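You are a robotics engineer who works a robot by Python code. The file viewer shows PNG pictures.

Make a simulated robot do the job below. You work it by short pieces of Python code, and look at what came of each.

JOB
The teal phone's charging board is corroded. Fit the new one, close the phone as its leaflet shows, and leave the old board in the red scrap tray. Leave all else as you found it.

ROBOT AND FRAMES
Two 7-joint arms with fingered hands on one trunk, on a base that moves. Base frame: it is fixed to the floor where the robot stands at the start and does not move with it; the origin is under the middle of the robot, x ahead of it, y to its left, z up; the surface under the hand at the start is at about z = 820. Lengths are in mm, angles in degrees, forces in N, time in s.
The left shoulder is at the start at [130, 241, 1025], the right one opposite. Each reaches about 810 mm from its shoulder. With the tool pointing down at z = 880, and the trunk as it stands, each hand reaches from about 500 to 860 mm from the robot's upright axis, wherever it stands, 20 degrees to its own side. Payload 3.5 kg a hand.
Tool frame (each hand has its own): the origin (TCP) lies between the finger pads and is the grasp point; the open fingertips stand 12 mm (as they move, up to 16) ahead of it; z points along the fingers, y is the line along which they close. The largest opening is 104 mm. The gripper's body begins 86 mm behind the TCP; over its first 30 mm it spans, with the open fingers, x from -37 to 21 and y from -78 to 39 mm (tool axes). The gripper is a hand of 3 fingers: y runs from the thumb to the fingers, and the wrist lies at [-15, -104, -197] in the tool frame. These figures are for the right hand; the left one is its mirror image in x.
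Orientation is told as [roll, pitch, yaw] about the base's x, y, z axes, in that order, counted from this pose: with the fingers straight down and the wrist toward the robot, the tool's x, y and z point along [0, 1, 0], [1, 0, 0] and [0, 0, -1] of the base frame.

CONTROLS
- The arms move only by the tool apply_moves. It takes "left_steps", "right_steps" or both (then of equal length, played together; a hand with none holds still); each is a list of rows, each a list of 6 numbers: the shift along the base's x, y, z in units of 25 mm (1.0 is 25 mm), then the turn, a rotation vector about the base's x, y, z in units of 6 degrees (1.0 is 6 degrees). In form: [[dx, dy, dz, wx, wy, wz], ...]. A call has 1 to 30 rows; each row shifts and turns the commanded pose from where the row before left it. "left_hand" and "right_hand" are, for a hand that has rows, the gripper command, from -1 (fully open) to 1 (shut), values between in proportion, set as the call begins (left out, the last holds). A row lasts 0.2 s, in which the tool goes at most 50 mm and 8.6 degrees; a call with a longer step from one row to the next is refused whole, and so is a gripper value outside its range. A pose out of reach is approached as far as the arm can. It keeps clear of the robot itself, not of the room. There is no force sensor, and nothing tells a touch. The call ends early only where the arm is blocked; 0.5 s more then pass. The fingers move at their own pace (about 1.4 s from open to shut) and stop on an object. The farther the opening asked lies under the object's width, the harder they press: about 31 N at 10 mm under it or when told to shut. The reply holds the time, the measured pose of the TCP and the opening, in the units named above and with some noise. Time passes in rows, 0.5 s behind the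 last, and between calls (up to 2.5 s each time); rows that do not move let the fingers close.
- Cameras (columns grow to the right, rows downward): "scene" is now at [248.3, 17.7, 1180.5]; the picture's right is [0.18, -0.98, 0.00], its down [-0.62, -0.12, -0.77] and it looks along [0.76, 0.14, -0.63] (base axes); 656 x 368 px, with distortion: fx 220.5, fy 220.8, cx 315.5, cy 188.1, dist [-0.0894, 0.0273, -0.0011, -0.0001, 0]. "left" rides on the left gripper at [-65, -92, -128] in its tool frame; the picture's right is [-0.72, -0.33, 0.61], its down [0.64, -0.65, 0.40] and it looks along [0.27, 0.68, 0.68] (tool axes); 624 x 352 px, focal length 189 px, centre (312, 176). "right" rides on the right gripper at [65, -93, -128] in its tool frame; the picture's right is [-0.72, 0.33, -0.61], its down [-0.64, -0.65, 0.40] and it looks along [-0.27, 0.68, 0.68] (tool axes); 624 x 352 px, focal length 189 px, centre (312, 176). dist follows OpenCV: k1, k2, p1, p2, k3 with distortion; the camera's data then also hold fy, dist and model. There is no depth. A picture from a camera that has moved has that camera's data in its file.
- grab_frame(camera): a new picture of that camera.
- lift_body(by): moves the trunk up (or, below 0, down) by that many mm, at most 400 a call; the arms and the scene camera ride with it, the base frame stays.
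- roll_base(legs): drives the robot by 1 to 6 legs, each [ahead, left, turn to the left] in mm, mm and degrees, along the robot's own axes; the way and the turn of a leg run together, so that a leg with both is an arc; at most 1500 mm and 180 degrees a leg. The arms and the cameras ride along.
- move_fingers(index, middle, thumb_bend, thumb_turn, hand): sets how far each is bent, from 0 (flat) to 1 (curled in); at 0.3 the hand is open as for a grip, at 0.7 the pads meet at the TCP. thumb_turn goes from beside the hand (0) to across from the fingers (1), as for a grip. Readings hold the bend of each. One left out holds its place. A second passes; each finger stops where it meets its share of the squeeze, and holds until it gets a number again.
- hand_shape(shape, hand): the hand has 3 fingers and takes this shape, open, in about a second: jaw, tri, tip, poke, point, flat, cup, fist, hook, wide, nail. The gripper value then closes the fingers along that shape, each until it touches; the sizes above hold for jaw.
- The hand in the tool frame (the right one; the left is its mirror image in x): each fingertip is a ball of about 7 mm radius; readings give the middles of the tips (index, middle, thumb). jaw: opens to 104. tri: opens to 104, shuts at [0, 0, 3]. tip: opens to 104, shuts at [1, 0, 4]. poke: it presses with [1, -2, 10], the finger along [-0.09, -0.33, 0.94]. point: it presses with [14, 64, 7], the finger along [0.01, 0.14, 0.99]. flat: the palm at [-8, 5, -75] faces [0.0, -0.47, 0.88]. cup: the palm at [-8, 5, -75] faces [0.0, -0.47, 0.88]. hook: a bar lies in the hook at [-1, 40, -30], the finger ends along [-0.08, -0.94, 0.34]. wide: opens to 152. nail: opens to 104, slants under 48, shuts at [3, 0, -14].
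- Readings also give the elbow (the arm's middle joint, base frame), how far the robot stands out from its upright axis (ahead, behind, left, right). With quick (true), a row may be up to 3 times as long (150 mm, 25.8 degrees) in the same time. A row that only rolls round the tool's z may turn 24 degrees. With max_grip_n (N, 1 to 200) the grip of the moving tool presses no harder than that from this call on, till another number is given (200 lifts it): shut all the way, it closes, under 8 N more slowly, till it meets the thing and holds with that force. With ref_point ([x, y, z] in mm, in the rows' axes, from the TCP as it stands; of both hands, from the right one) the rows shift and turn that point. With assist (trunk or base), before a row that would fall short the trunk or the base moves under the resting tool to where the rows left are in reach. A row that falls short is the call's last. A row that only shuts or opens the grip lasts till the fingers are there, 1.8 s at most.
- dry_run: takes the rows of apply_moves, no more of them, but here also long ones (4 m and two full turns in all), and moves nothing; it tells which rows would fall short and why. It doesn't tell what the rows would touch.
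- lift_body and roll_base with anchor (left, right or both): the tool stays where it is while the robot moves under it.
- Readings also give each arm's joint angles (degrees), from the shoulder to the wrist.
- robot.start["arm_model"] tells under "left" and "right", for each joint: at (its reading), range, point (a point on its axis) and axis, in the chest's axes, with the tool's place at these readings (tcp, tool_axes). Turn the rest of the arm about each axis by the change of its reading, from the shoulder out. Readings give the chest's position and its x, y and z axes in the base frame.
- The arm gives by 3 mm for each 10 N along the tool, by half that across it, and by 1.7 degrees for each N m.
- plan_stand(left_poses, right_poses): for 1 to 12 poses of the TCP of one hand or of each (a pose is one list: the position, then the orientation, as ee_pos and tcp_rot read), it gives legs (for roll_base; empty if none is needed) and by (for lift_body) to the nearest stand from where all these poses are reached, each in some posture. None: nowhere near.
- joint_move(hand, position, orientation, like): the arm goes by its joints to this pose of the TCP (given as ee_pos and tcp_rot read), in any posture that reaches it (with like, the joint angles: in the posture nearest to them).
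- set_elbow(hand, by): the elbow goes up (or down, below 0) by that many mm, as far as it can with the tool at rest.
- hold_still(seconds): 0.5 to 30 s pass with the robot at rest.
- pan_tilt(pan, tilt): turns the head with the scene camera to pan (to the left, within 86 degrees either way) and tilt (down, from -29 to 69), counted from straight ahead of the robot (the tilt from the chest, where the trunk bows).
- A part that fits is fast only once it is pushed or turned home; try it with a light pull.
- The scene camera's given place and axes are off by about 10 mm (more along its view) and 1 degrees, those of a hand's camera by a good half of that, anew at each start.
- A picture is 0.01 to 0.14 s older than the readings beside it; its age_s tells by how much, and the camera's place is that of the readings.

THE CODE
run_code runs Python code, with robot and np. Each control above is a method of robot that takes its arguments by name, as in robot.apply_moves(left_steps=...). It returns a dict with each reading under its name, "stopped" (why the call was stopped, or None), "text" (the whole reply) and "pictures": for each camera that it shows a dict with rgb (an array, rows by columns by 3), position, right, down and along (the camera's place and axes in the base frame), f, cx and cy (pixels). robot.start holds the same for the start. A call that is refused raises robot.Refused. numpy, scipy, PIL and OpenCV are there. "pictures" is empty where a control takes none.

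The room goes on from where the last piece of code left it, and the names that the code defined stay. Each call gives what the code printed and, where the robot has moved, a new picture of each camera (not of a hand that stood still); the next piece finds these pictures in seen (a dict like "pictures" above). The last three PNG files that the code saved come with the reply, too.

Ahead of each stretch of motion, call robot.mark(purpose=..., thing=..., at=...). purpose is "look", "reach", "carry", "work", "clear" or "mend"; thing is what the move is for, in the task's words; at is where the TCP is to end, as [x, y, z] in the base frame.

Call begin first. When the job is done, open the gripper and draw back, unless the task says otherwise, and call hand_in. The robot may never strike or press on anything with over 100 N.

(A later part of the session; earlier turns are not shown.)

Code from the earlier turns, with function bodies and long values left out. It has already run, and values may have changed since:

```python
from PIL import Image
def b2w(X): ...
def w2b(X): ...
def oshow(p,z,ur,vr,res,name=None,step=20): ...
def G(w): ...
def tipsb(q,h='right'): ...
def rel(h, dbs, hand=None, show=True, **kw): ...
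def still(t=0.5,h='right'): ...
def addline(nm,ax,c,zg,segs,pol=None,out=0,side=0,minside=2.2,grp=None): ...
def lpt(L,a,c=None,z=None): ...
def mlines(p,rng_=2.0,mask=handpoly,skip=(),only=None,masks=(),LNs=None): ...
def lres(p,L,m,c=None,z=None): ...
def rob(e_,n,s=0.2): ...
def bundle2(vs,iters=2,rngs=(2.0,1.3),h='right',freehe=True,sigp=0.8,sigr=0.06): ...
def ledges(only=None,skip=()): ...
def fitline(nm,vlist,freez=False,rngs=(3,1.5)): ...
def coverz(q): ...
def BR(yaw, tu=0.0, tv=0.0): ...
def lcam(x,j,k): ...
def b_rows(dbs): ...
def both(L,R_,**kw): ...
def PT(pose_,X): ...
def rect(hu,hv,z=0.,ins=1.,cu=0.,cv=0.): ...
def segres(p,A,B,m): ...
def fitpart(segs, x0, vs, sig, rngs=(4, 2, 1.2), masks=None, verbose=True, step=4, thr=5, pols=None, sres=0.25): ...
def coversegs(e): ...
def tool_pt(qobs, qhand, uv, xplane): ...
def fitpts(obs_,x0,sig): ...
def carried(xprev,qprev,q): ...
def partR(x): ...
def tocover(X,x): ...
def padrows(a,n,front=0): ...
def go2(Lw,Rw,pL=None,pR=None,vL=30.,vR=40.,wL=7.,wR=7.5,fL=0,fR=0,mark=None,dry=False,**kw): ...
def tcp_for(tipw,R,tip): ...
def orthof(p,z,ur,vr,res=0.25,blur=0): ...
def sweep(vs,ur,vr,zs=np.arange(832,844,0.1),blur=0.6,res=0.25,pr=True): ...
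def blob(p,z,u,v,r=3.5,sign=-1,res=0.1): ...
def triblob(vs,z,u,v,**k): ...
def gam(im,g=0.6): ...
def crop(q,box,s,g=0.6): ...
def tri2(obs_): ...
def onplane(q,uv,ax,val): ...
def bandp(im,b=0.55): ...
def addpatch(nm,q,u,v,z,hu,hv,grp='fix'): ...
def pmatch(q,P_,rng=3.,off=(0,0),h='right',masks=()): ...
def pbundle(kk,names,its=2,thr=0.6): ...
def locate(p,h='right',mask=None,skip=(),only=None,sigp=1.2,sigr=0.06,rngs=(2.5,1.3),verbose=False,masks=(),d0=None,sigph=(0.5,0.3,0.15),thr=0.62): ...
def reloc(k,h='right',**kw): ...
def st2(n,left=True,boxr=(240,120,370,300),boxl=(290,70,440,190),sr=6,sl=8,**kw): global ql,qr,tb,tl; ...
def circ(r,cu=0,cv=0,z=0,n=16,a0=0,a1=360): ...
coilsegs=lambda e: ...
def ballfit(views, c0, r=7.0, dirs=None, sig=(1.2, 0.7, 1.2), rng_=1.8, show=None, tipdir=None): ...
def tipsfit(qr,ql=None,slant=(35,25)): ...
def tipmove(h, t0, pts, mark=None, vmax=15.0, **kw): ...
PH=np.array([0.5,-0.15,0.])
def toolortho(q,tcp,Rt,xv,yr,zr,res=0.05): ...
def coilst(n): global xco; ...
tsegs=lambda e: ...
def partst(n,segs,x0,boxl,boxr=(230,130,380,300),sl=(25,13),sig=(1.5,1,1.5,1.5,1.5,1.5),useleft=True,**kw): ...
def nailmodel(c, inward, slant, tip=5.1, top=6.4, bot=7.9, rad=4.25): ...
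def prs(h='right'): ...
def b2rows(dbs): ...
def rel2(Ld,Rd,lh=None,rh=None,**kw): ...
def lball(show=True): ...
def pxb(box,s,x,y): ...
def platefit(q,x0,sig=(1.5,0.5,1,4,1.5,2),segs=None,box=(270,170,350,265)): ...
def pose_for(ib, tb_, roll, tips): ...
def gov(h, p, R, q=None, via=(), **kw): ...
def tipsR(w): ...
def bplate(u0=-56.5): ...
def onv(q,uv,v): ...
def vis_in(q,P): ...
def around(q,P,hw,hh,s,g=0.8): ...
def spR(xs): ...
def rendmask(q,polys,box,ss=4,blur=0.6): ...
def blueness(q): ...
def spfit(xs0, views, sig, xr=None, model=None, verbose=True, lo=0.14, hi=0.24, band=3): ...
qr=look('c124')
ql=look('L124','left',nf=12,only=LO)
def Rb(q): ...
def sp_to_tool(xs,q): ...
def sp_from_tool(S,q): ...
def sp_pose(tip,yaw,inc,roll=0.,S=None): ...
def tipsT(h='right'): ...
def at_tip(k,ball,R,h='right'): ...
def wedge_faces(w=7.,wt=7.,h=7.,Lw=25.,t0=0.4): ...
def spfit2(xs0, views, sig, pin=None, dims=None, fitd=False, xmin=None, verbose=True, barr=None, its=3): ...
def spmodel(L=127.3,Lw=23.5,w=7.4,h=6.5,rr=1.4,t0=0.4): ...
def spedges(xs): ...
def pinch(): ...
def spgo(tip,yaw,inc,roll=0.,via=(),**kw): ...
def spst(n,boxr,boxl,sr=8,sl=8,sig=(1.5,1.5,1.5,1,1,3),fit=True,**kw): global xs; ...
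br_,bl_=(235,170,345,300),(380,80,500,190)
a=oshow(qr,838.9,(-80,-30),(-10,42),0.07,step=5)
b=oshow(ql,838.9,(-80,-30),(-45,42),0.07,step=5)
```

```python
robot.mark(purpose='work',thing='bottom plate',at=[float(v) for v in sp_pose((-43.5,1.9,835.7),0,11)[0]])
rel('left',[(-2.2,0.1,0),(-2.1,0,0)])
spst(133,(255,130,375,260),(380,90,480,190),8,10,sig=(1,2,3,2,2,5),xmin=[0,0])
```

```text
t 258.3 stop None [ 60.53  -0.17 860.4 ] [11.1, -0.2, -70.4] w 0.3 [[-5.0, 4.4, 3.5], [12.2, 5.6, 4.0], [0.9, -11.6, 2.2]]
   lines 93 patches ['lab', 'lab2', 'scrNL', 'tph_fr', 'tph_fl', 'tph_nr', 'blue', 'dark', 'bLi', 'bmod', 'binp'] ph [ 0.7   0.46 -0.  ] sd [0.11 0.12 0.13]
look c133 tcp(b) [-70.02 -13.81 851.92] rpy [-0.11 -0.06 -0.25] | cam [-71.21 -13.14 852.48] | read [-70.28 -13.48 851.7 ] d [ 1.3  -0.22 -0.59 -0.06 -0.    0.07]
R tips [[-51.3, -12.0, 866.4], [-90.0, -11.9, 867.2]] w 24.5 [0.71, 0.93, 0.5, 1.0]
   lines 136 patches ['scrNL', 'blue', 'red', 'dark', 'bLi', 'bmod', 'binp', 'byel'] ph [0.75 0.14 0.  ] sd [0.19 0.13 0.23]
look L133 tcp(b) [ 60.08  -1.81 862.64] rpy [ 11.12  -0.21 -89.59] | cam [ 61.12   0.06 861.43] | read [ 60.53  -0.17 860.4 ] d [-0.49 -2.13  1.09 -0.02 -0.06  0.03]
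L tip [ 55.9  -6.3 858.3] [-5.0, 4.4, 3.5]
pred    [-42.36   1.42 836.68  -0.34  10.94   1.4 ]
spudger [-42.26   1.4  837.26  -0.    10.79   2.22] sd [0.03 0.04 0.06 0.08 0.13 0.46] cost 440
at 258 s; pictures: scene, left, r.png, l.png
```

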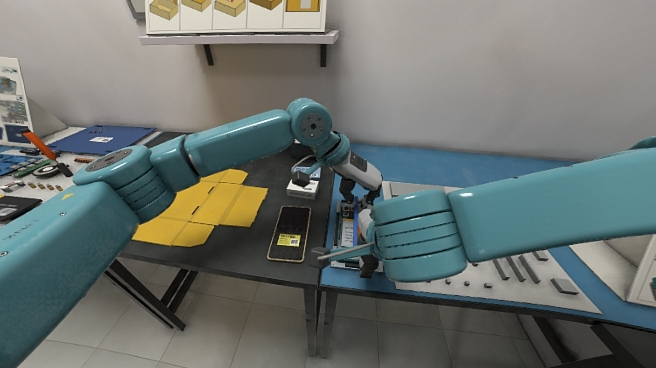

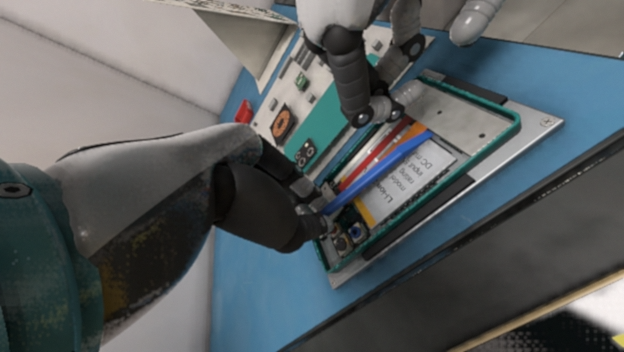

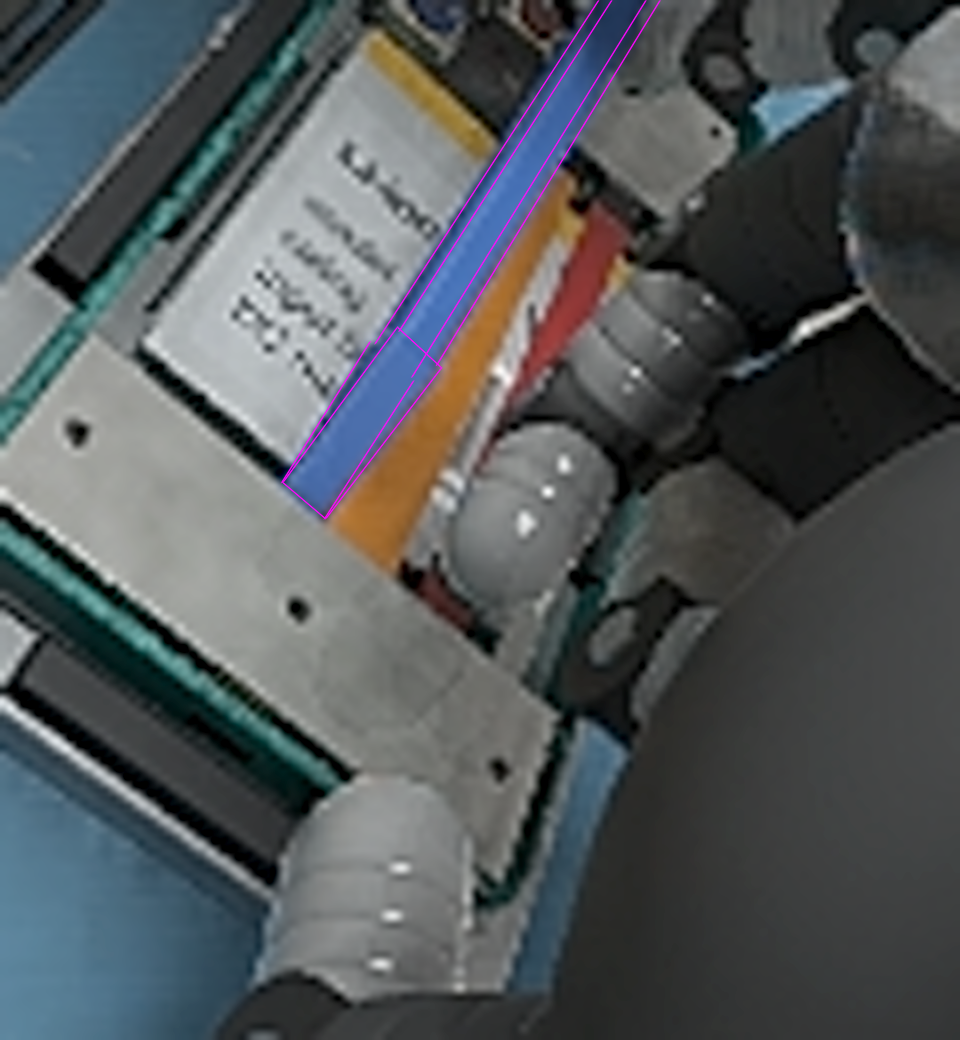

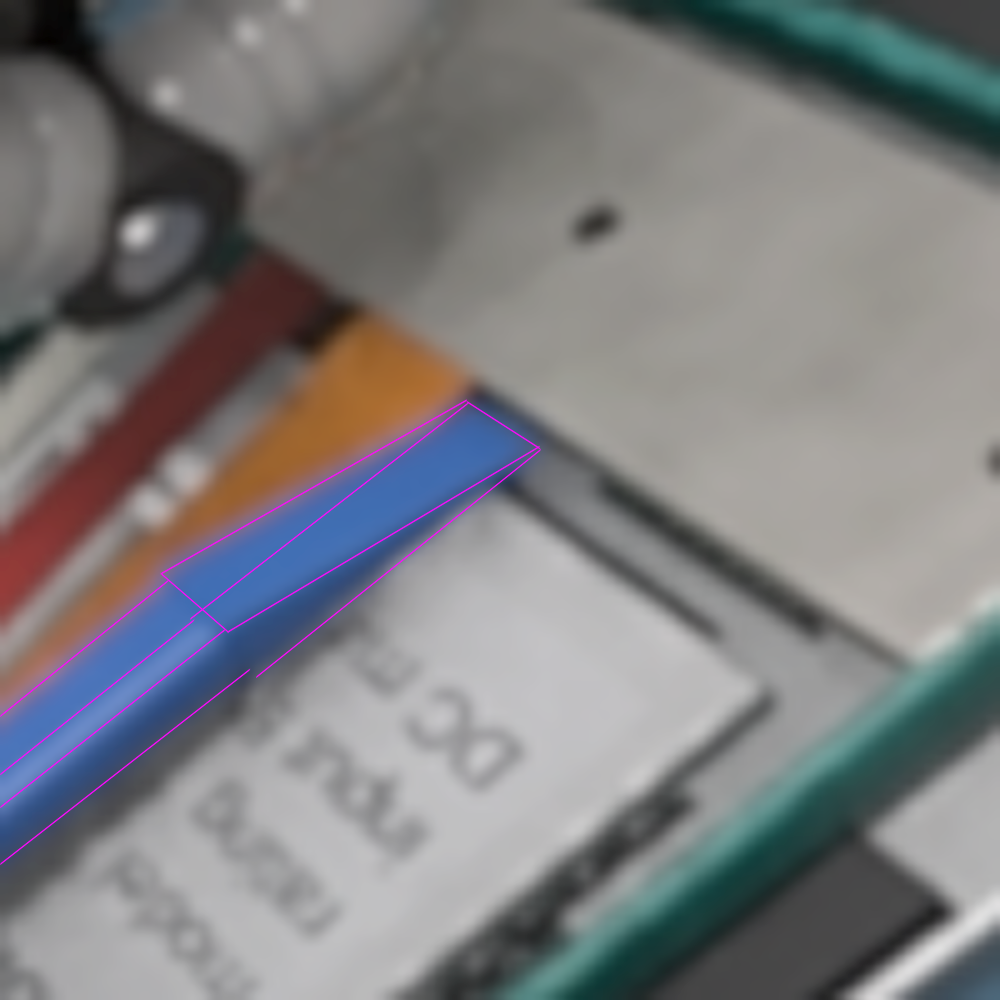

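```python
robot.mark(purpose='work',thing='bottom plate',at=[float(v) for v in sp_pose((-51.5,2,836.0),0,11)[0]])
rel('left',[(-0.6,0.6,-0.7),(-2.5,0,-0.1),(-2.5,0,0),(-2,0,0),(-1.5,0,0)])
spst(134,(255,130,375,260),(380,90,480,190),8,10,fit=False);bplate(-59)
```

```text
t 259.8 stop None [ 53.57   1.74 859.2 ] [11.5, -0.5, -70.2] w 0.3 [[-5.0, 4.4, 3.5], [12.2, 5.6, 4.0], [0.9, -11.6, 2.2]]
   lines 93 patches ['lab', 'lab2', 'scrNL', 'tph_fr', 'tph_fl', 'tph_nr', 'blue', 'red', 'dark', 'bLi', 'bmod', 'binp'] ph [ 0.1   0.58 -0.04] sd [0.11 0.13 0.14]
look c134 tcp(b) [-69.57 -13.87 851.76] rpy [-0.14 -0.03 -0.28] | cam [-70.77 -13.23 852.24] | read [-69.74 -13.46 851.5 ] d [ 1.31 -0.1  -0.54 -0.09 -0.01  0.05]
R tips [[-50.9, -12.0, 866.3], [-89.6, -11.9, 867.0]] w 24.5 [0.71, 0.93, 0.5, 1.0]
   lines 143 patches ['scrNL', 'blue', 'dark', 'bLi', 'bmod', 'byel'] ph [-0.09  0.27 -0.03] sd [0.17 0.13 0.23]
look L134 tcp(b) [ 53.03  -0.26 861.63] rpy [ 11.42  -0.33 -89.47] | cam [ 53.48   1.31 859.6 ] | read [ 53.57   1.74 859.2 ] d [-0.02 -1.6   1.91 -0.02 -0.06  0.01]
L tip [ 48.9  -4.7 857.2] [-5.0, 4.4, 3.5]
pred    [-49.28   2.7  835.13  -0.2   11.24   1.27]
hole [-56.51  27.5  838.9 ] [-56.28  27.55 838.9 ]
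at 260 s; pictures: scene, left, r.png, l.png
```

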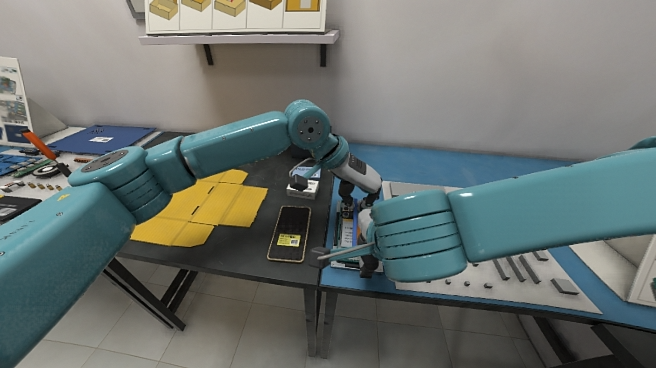

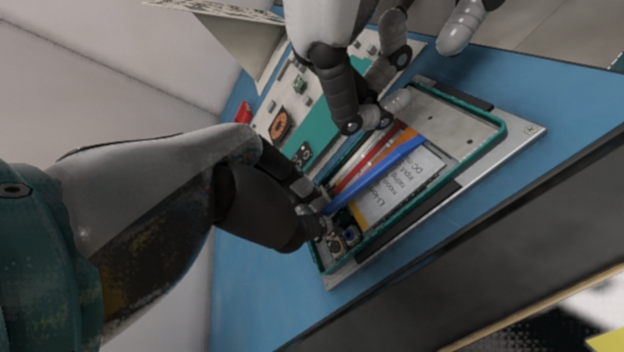

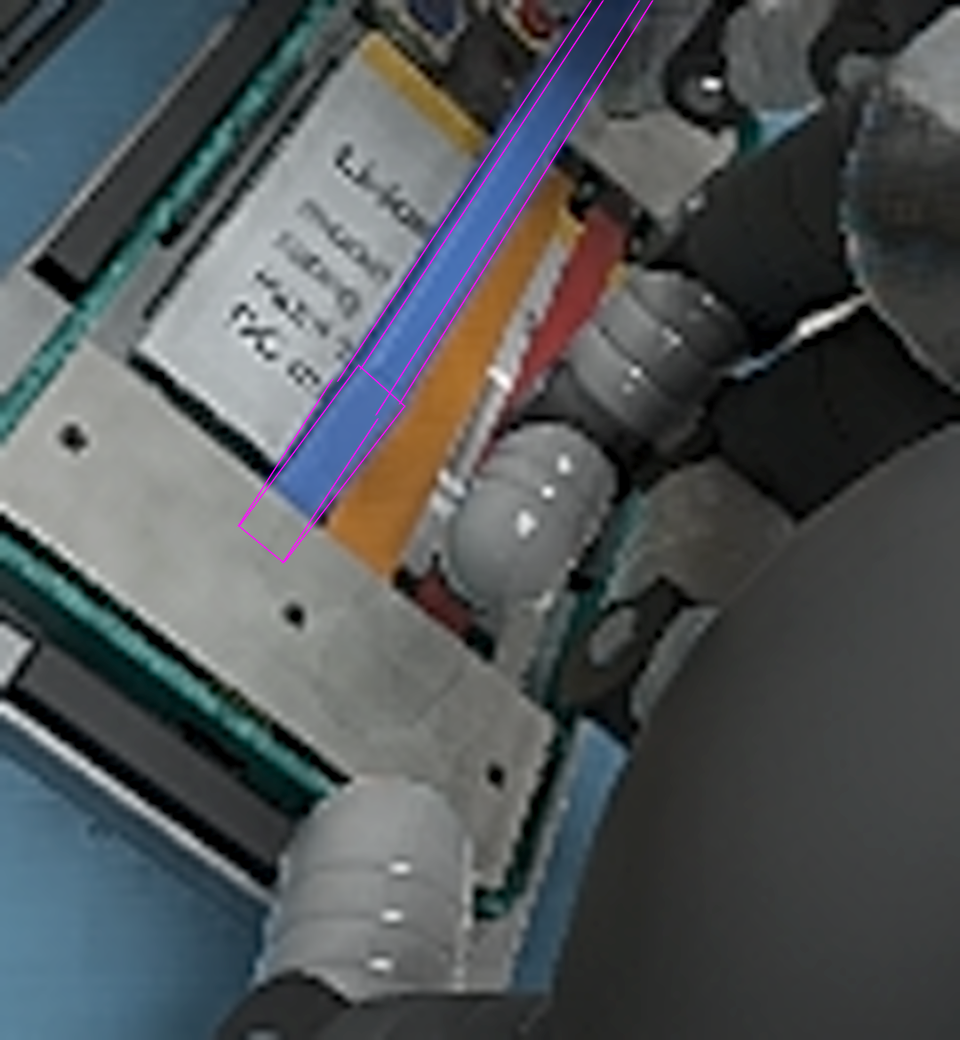

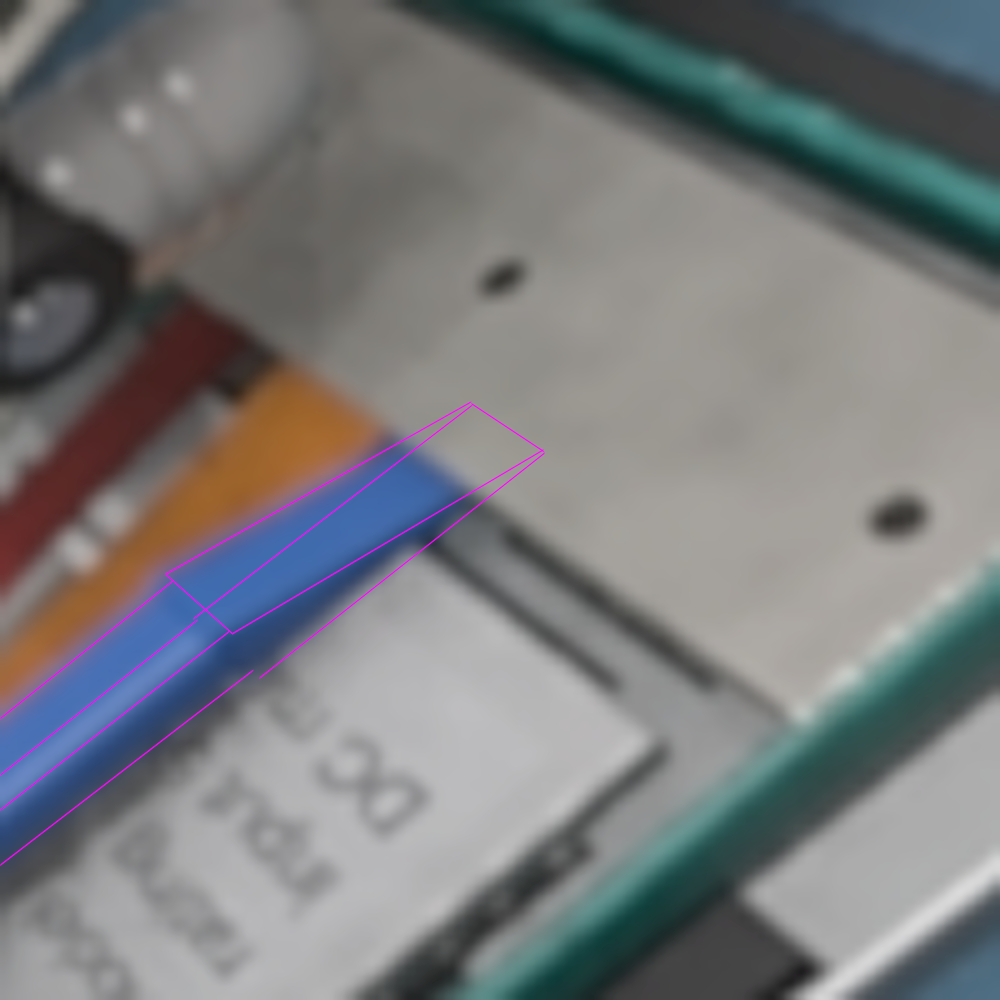

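```python
rel('left',[(0,-0.9,0.7),(-0.8,-0.2,0.5),(-0.8,0,0)])
spst(135,(255,130,375,260),(380,90,480,190),8,10,fit=False);bplate(-58)
```

```text
t 260.6 stop None [ 49.68   0.02 860.7 ] [11.1, -0.3, -70.4] w 0.3 [[-5.0, 4.4, 3.5], [12.2, 5.6, 4.0], [0.9, -11.6, 2.2]]
   lines 94 patches ['lab', 'lab2', 'scrNL', 'tph_fr', 'tph_fl', 'tph_nr', 'blue', 'dark', 'bLi', 'bmod', 'binp'] ph [ 0.12  0.53 -0.04] sd [0.11 0.12 0.13]
look c135 tcp(b) [-70.06 -13.82 851.95] rpy [-0.1  -0.07 -0.27] | cam [-71.29 -13.13 852.5 ] | read [-70.28 -13.48 851.8 ] d [ 1.35 -0.24 -0.58 -0.05 -0.01  0.06]
R tips [[-51.4, -12.0, 866.5], [-90.1, -11.9, 867.2]] w 24.5 [0.71, 0.93, 0.5, 1.0]
   lines 138 patches ['scrNL', 'blue', 'bLi', 'bmod', 'binp', 'byel'] ph [-0.02  0.24 -0.02] sd [0.17 0.13 0.23]
look L135 tcp(b) [ 48.12  -1.89 862.75] rpy [ 11.19  -0.29 -89.58] | cam [ 48.93  -1.17 861.38] | read [ 49.68   0.02 860.7 ] d [-0.64 -0.97  1.27 -0.01 -0.05  0.02]
L tip [ 43.9  -6.3 858.4] [-5.0, 4.4, 3.5]
pred    [-54.29   1.28 836.68  -0.32  11.     1.32]
hole [-59.57  27.27 838.9 ] [-59.45  27.35 838.9 ]
at 261 s; pictures: scene, left, r.png, l.png
```

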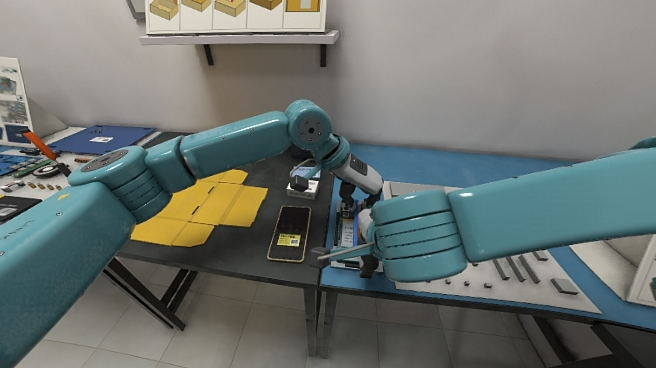

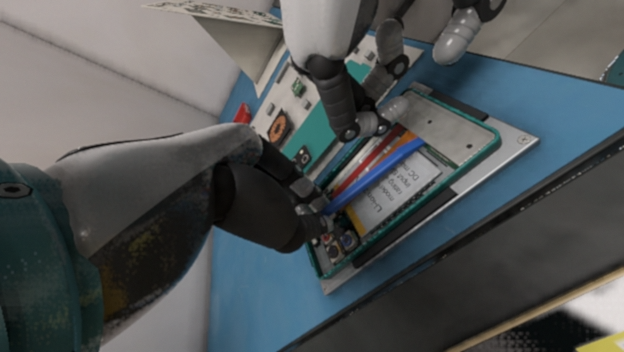

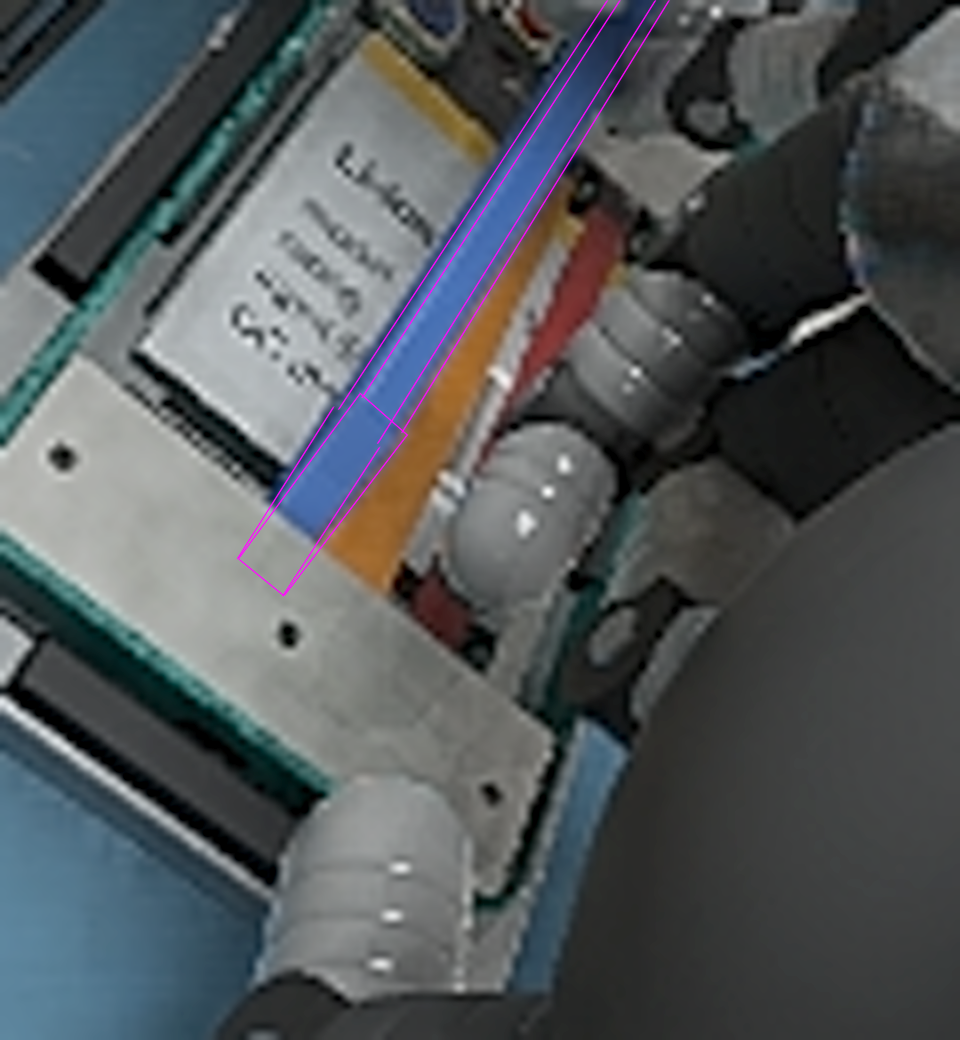

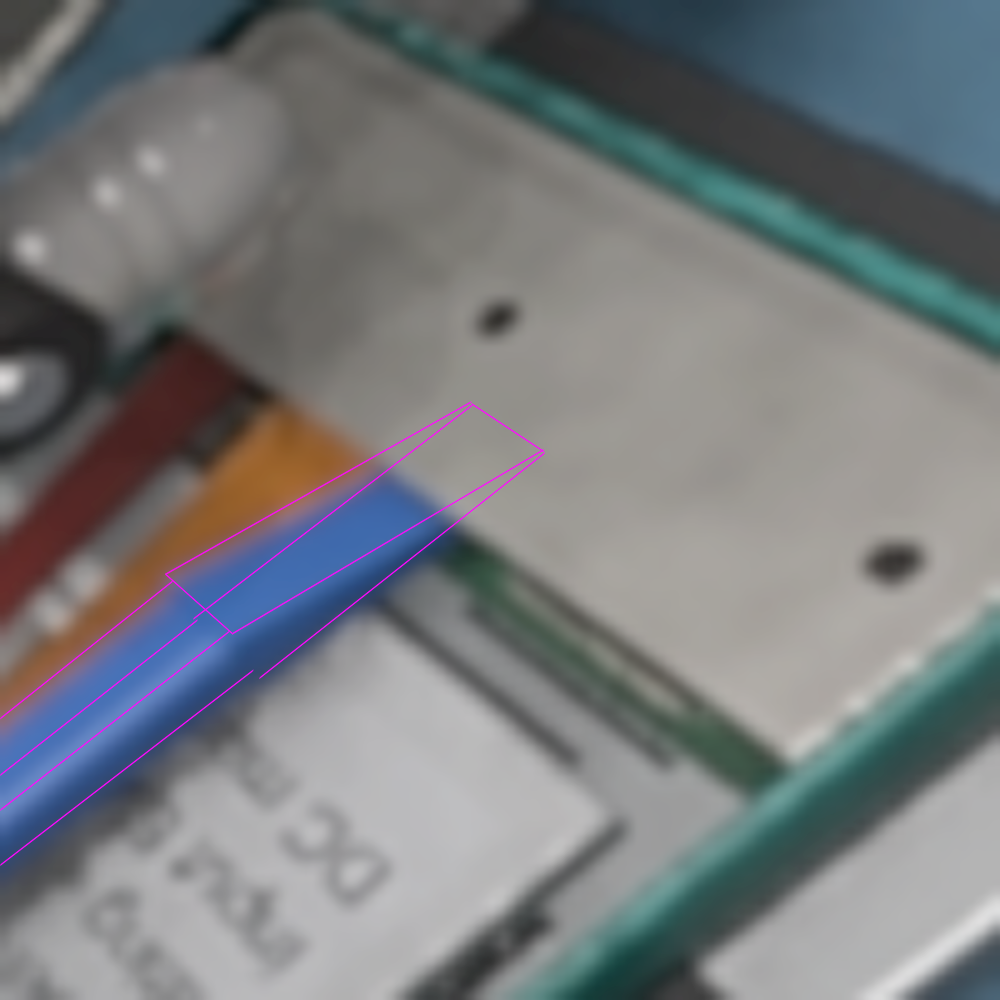

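```python
cu=np.array([-54.3,1.3,836.9]);path=[(-55.5,1.8,839.0),(-56.2,5,842),(-57.3,8.5,845),(-59,9.5,847.3),(-60.6,9.5,848.8)]
rows=np.diff(np.vstack([cu,path]),axis=0)
robot.mark(purpose='work',thing='bottom plate',at=[float(v) for v in sp_pose(path[-1],0,11)[0]])
rel2(rows,[(1,1,1),(1.5,1,0.5)])
spst(136,(245,140,365,280),(380,80,490,190),7,9,fit=False)
```

```text
t 261.9 [ 41.44   7.03 873.  ] [11.2, -0.2, -70.4] w 0.3 [[-5.0, 4.4, 3.5], [12.2, 5.6, 4.0], [0.9, -11.6, 2.2]] [0.7, 0.7, 0.67, 1.0]
t 261.9 [-67.28 -12.2  851.2 ] [-0.1, -0.1, 19.1] w 24.5 [[1.9, 18.7, -14.5], [-10.1, -2.1, -46.9], [1.8, -20.0, -15.3]] [0.71, 0.93, 0.5, 1.0]
   lines 94 patches ['lab', 'lab2', 'scrNL', 'tph_fr', 'tph_fl', 'tph_nr', 'blue', 'dark', 'bLi', 'bmod'] ph [ 0.05  0.55 -0.07] sd [0.11 0.11 0.13]
look c136 tcp(b) [-67.27 -11.24 852.77] rpy [-0.11 -0.05 -0.26] | cam [-69.17  -9.86 853.06] | read [-67.28 -12.2  851.2 ] d [ 2.18 -0.76 -0.32  0.01 -0.03  0.04]
R tips [[-48.6, -9.4, 867.3], [-87.3, -9.3, 868.1]] w 24.5 [0.71, 0.93, 0.5, 1.0]
   lines 127 patches ['scrNL', 'blue', 'dark', 'bLi', 'bmod', 'binp', 'byel'] ph [-0.11  0.   -0.01] sd [0.18 0.15 0.25]
look L136 tcp(b) [ 41.51   6.32 875.19] rpy [ 11.2   -0.28 -89.64] | cam [ 40.87   7.72 874.07] | read [ 41.44   7.03 873.  ] d [ 0.86 -1.29  1.01  0.01 -0.06  0.08]
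L tip [ 37.3   1.9 870.8] [-5.0, 4.4, 3.5]
pred    [-60.9    9.61 849.1   -0.38  11.01   1.33]
at 262 s; pictures: scene, right, left, r.png, l.png
```

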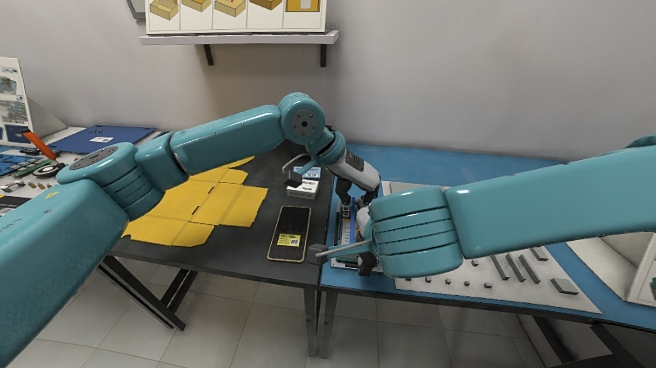

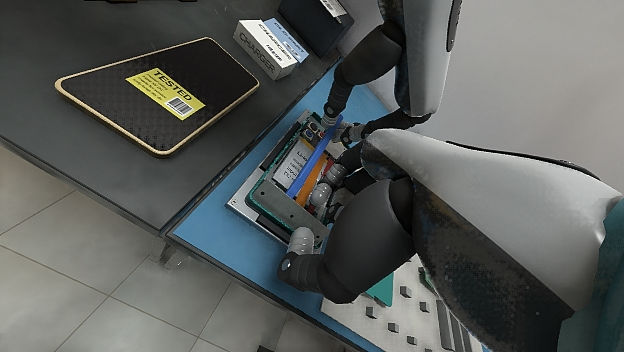

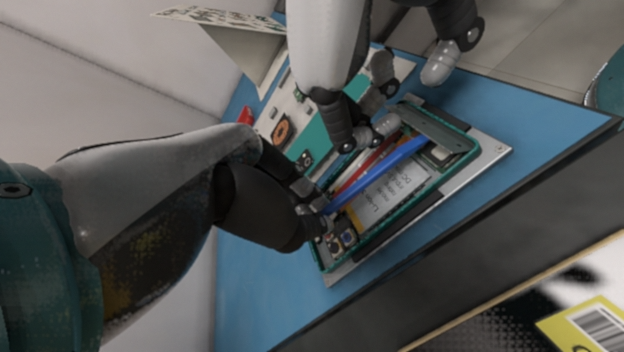

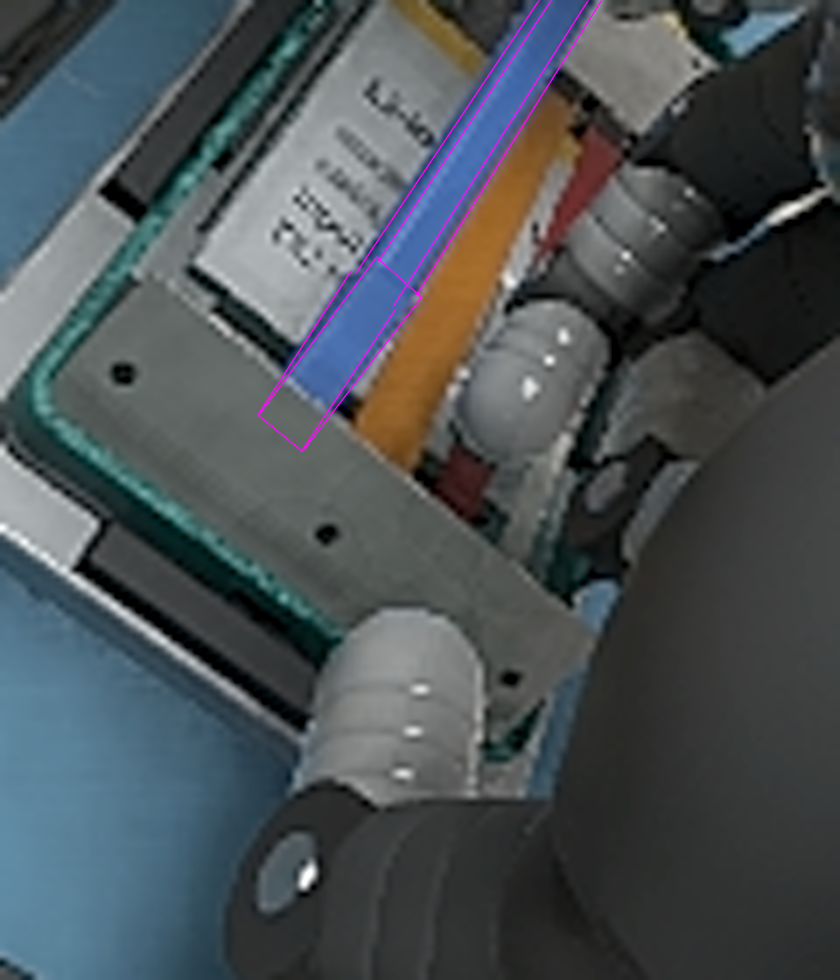

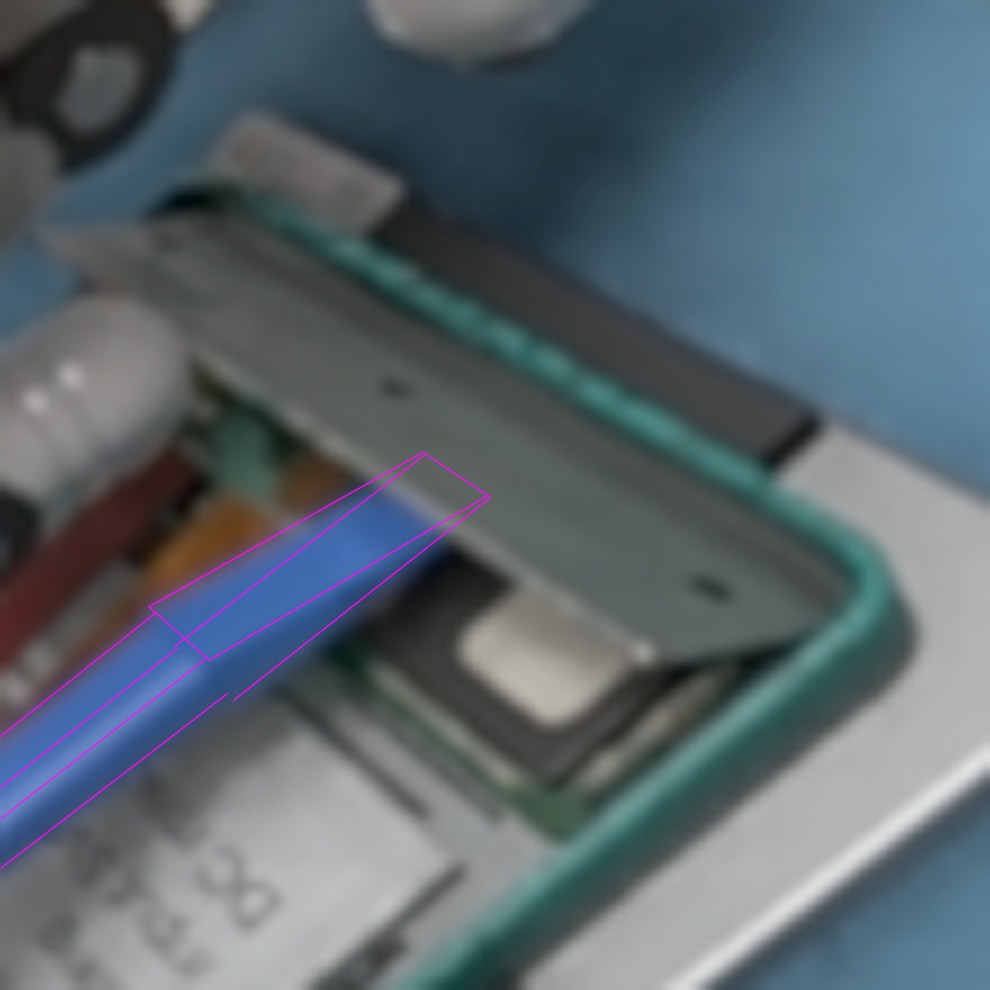

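```python
br_,bl_=(245,140,365,280),(380,80,490,190)
BPH=[(0,31.6,0),(0,0,0),(0,-31.6,0)]
obs_=[(qr,BPH[0],pxb(br_,7,123,374)),(qr,BPH[1],pxb(br_,7,328,533)),(qr,BPH[2],pxb(br_,7,511,679)),(ql,BPH[0],pxb(bl_,9,708,587)),(ql,BPH[1],pxb(bl_,9,394,388)),(qr,(11.9,37.5,0),pxb(br_,7,142,278)),(qr,(11.9,-37.5,0),pxb(br_,7,594,637)),(ql,(11.9,37.5,0),pxb(bl_,9,648,655)),(ql,(11.9,-37.5,0),pxb(bl_,9,42,232))]
xb=fitpts(obs_,[-63,-4,846,0,-55,0],(3,2,3,3,15,3))
print(w2b(PT(xb,np.array([(11.9,0,0),(-11.9,0,0),(-11.9,0,-1.1)]))).round(1))
```

```text
pts [-64.53  -3.81 843.3    1.65 -54.62  -1.24] 1.081029592874975
[[-57.6  -4.  853. ]
 [-71.4  -3.7 833.6]
 [-70.5  -3.6 833. ]]
at 262 s; pictures: none, as the robot has not moved
```

```python
robot.mark(purpose='reach',thing='bottom plate',at=[float(v) for v in b2w(np.array([-69,-9,835.3]))])
rel('right',[(0.3,0.6,-4),(0,1,-6),(-0.3,0.6,-5),(-1.4,0,-2.3)])
st2(137,boxr=(245,140,365,280),boxl=(380,80,490,190),sr=7,sl=9)
```

```text
t 263.0 stop None [-68.87  -7.94 834.8 ] [-0.1, -0.1, 19.1] w 24.5 [[1.9, 18.7, -14.5], [-10.1, -2.1, -46.9], [1.8, -20.0, -15.3]]
   lines 93 patches ['lab', 'lab2', 'scrNL', 'tph_fr', 'tph_fl', 'tph_nr', 'blue', 'red', 'dark', 'bLi'] ph [ 0.16  0.56 -0.04] sd [0.1  0.13 0.13]
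look c137 tcp(b) [-68.46  -8.15 835.98] rpy [-0.15 -0.12 -0.3 ] | cam [-70.07  -7.88 835.52] | read [-68.87  -7.94 834.8 ] d [ 1.67  0.25  0.52  0.05  0.02 -0.04]
R tips [[-49.8, -6.3, 850.5], [-88.5, -6.2, 851.2]] w 24.5 [0.71, 0.93, 0.5, 1.0]
   lines 124 patches ['scrNL', 'blue', 'dark', 'bLi', 'bmod', 'binp', 'byel'] ph [-0.19  0.04 -0.02] sd [0.18 0.16 0.25]
look L137 tcp(b) [ 41.68   6.18 875.  ] rpy [ 11.14  -0.28 -89.63] | cam [ 41.11   7.67 873.9 ] | read [ 41.62   6.97 872.9 ] d [ 0.85 -1.35  0.99  0.   -0.06  0.07]
L tip [ 37.5   1.7 870.6] [-5.0, 4.4, 3.5]
at 263 s; pictures: scene, right, r.png, l.png
```

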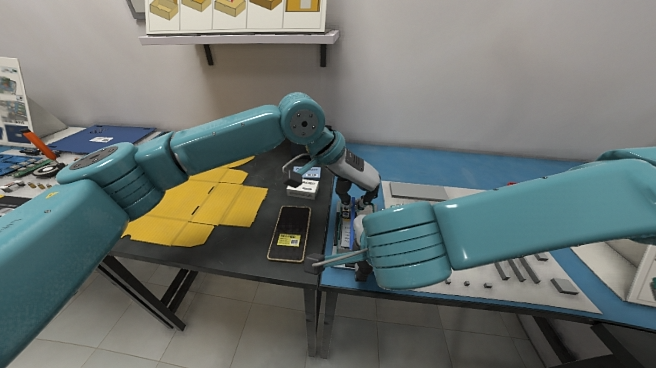

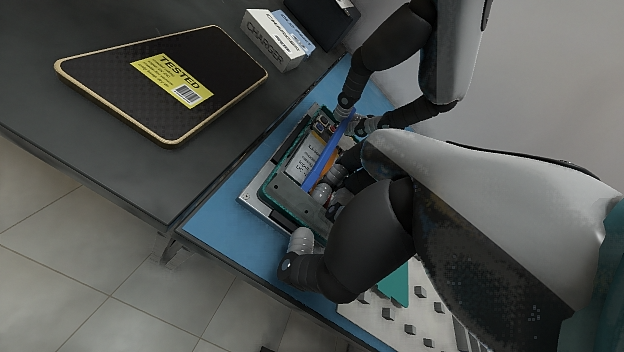

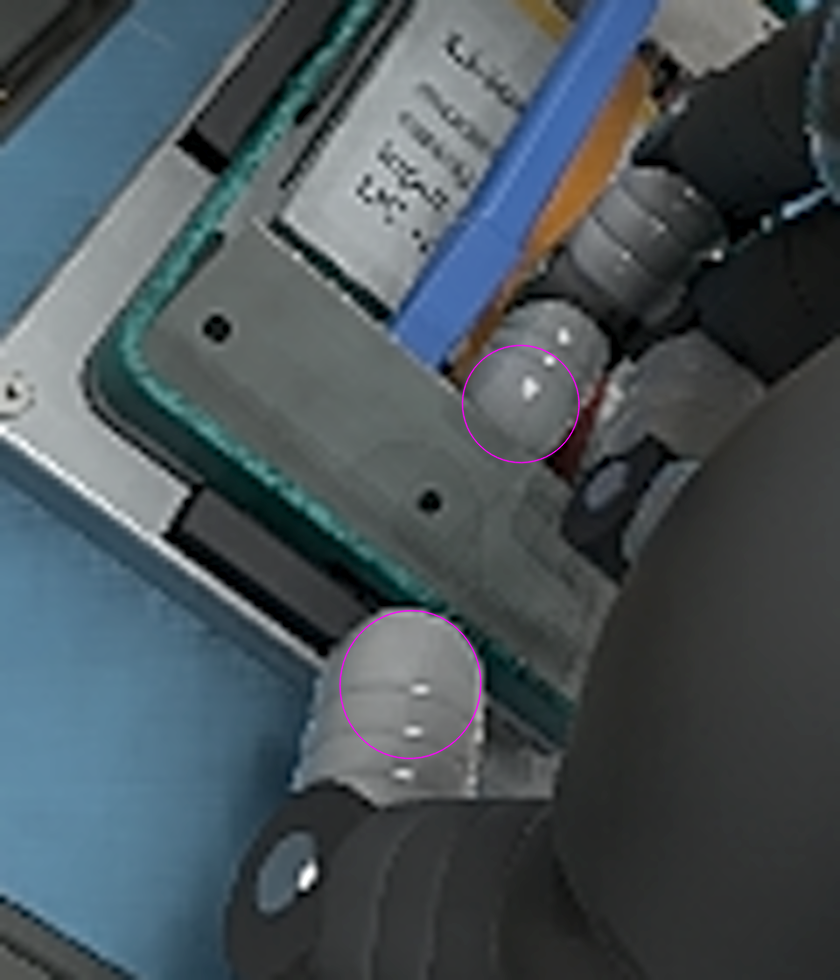

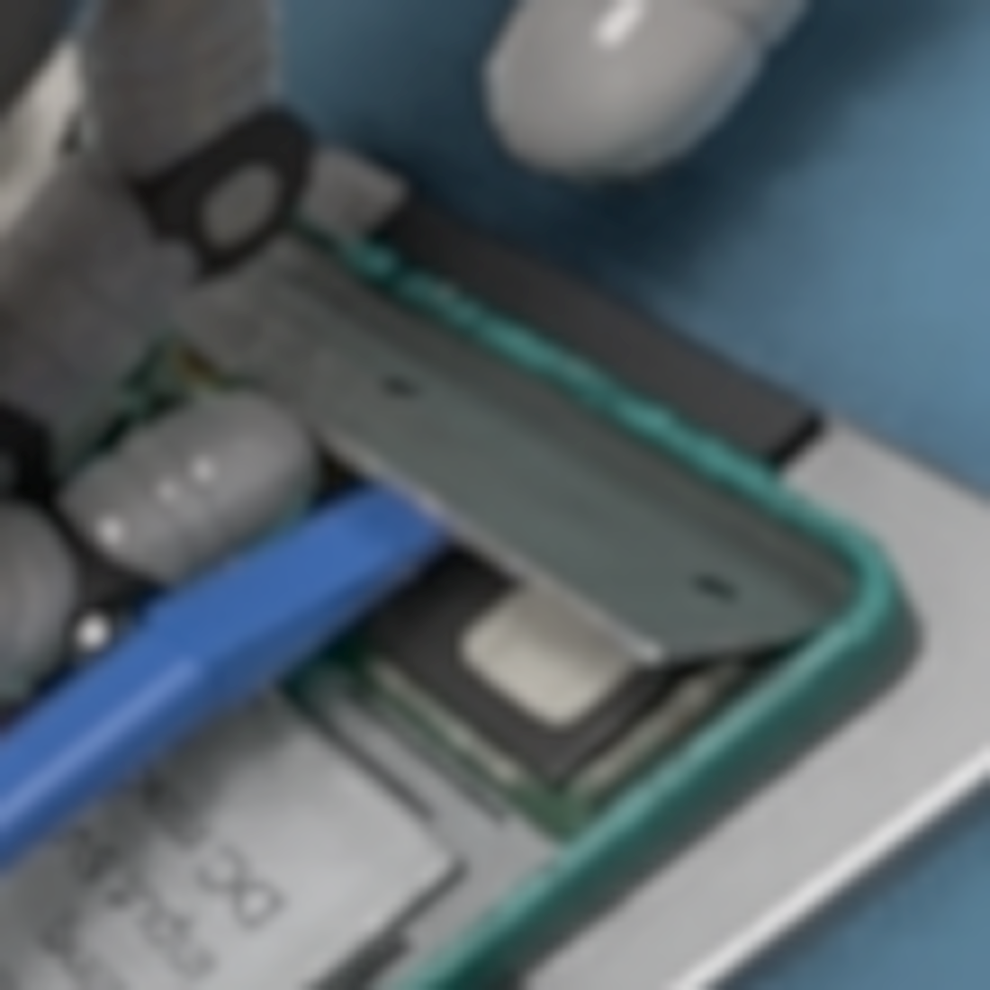

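```python
rel('right',[(-0.4,0,-1.0)])
rel('right',[(0,0,0)],hand=1,max_grip_n=6)
still(0.5)
st2(138,boxr=(245,140,365,280),boxl=(380,80,490,190),sr=7,sl=9)
```

```text
t 263.6 stop None [-69.48  -8.47 834.1 ] [-0.1, -0.1, 19.1] w 24.5 [[1.9, 18.7, -14.5], [-10.1, -2.1, -46.9], [1.8, -20.0, -15.3]]
t 265.5 stop None [-69.35  -8.41 834.1 ] [-0.1, -0.1, 19.1] w 0.0 [[4.3, 5.0, -14.2], [-10.1, -2.1, -46.9], [1.5, -10.4, -15.9]]
t 266.0 [-68.5  -8.7 835.7] [-0.1, -0.1, 19.1] w 0.0 [[5.2, 4.9, -13.1], [-9.2, -3.1, -52.3], [3.0, -7.6, -15.6]] [0.76, 0.96, 0.5, 1.0]
   lines 95 patches ['lab', 'lab2', 'scrNL', 'tph_fr', 'tph_fl', 'tph_nr', 'blue', 'dark', 'bLi'] ph [ 0.33  0.55 -0.03] sd [0.1  0.12 0.12]
look c138 tcp(b) [-67.9   -8.44 835.02] rpy [-0.14 -0.1  -0.32] | cam [-68.28  -8.16 834.71] | read [-68.5  -8.7 835.7] d [ 0.44 -0.11  0.3  -0.   -0.01 -0.01]
R tips [[-63.0, -3.2, 848.1], [-75.5, -5.4, 850.6]] w 0.0 [0.76, 0.96, 0.5, 1.0]
   lines 126 patches ['scrNL', 'blue', 'dark', 'bLi', 'bmod', 'byel'] ph [-0.18  0.13 -0.02] sd [0.18 0.16 0.26]
look L138 tcp(b) [ 41.82   6.18 874.93] rpy [ 11.12  -0.28 -89.62] | cam [ 41.27   7.61 873.77] | read [ 41.85   6.99 872.7 ] d [ 0.81 -1.3   1.05 -0.   -0.06  0.07]
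L tip [ 36.6   1.2 869.6] [-6.2, 4.9, 4.2]
at 266 s; pictures: scene, right, r.png, l.png
```

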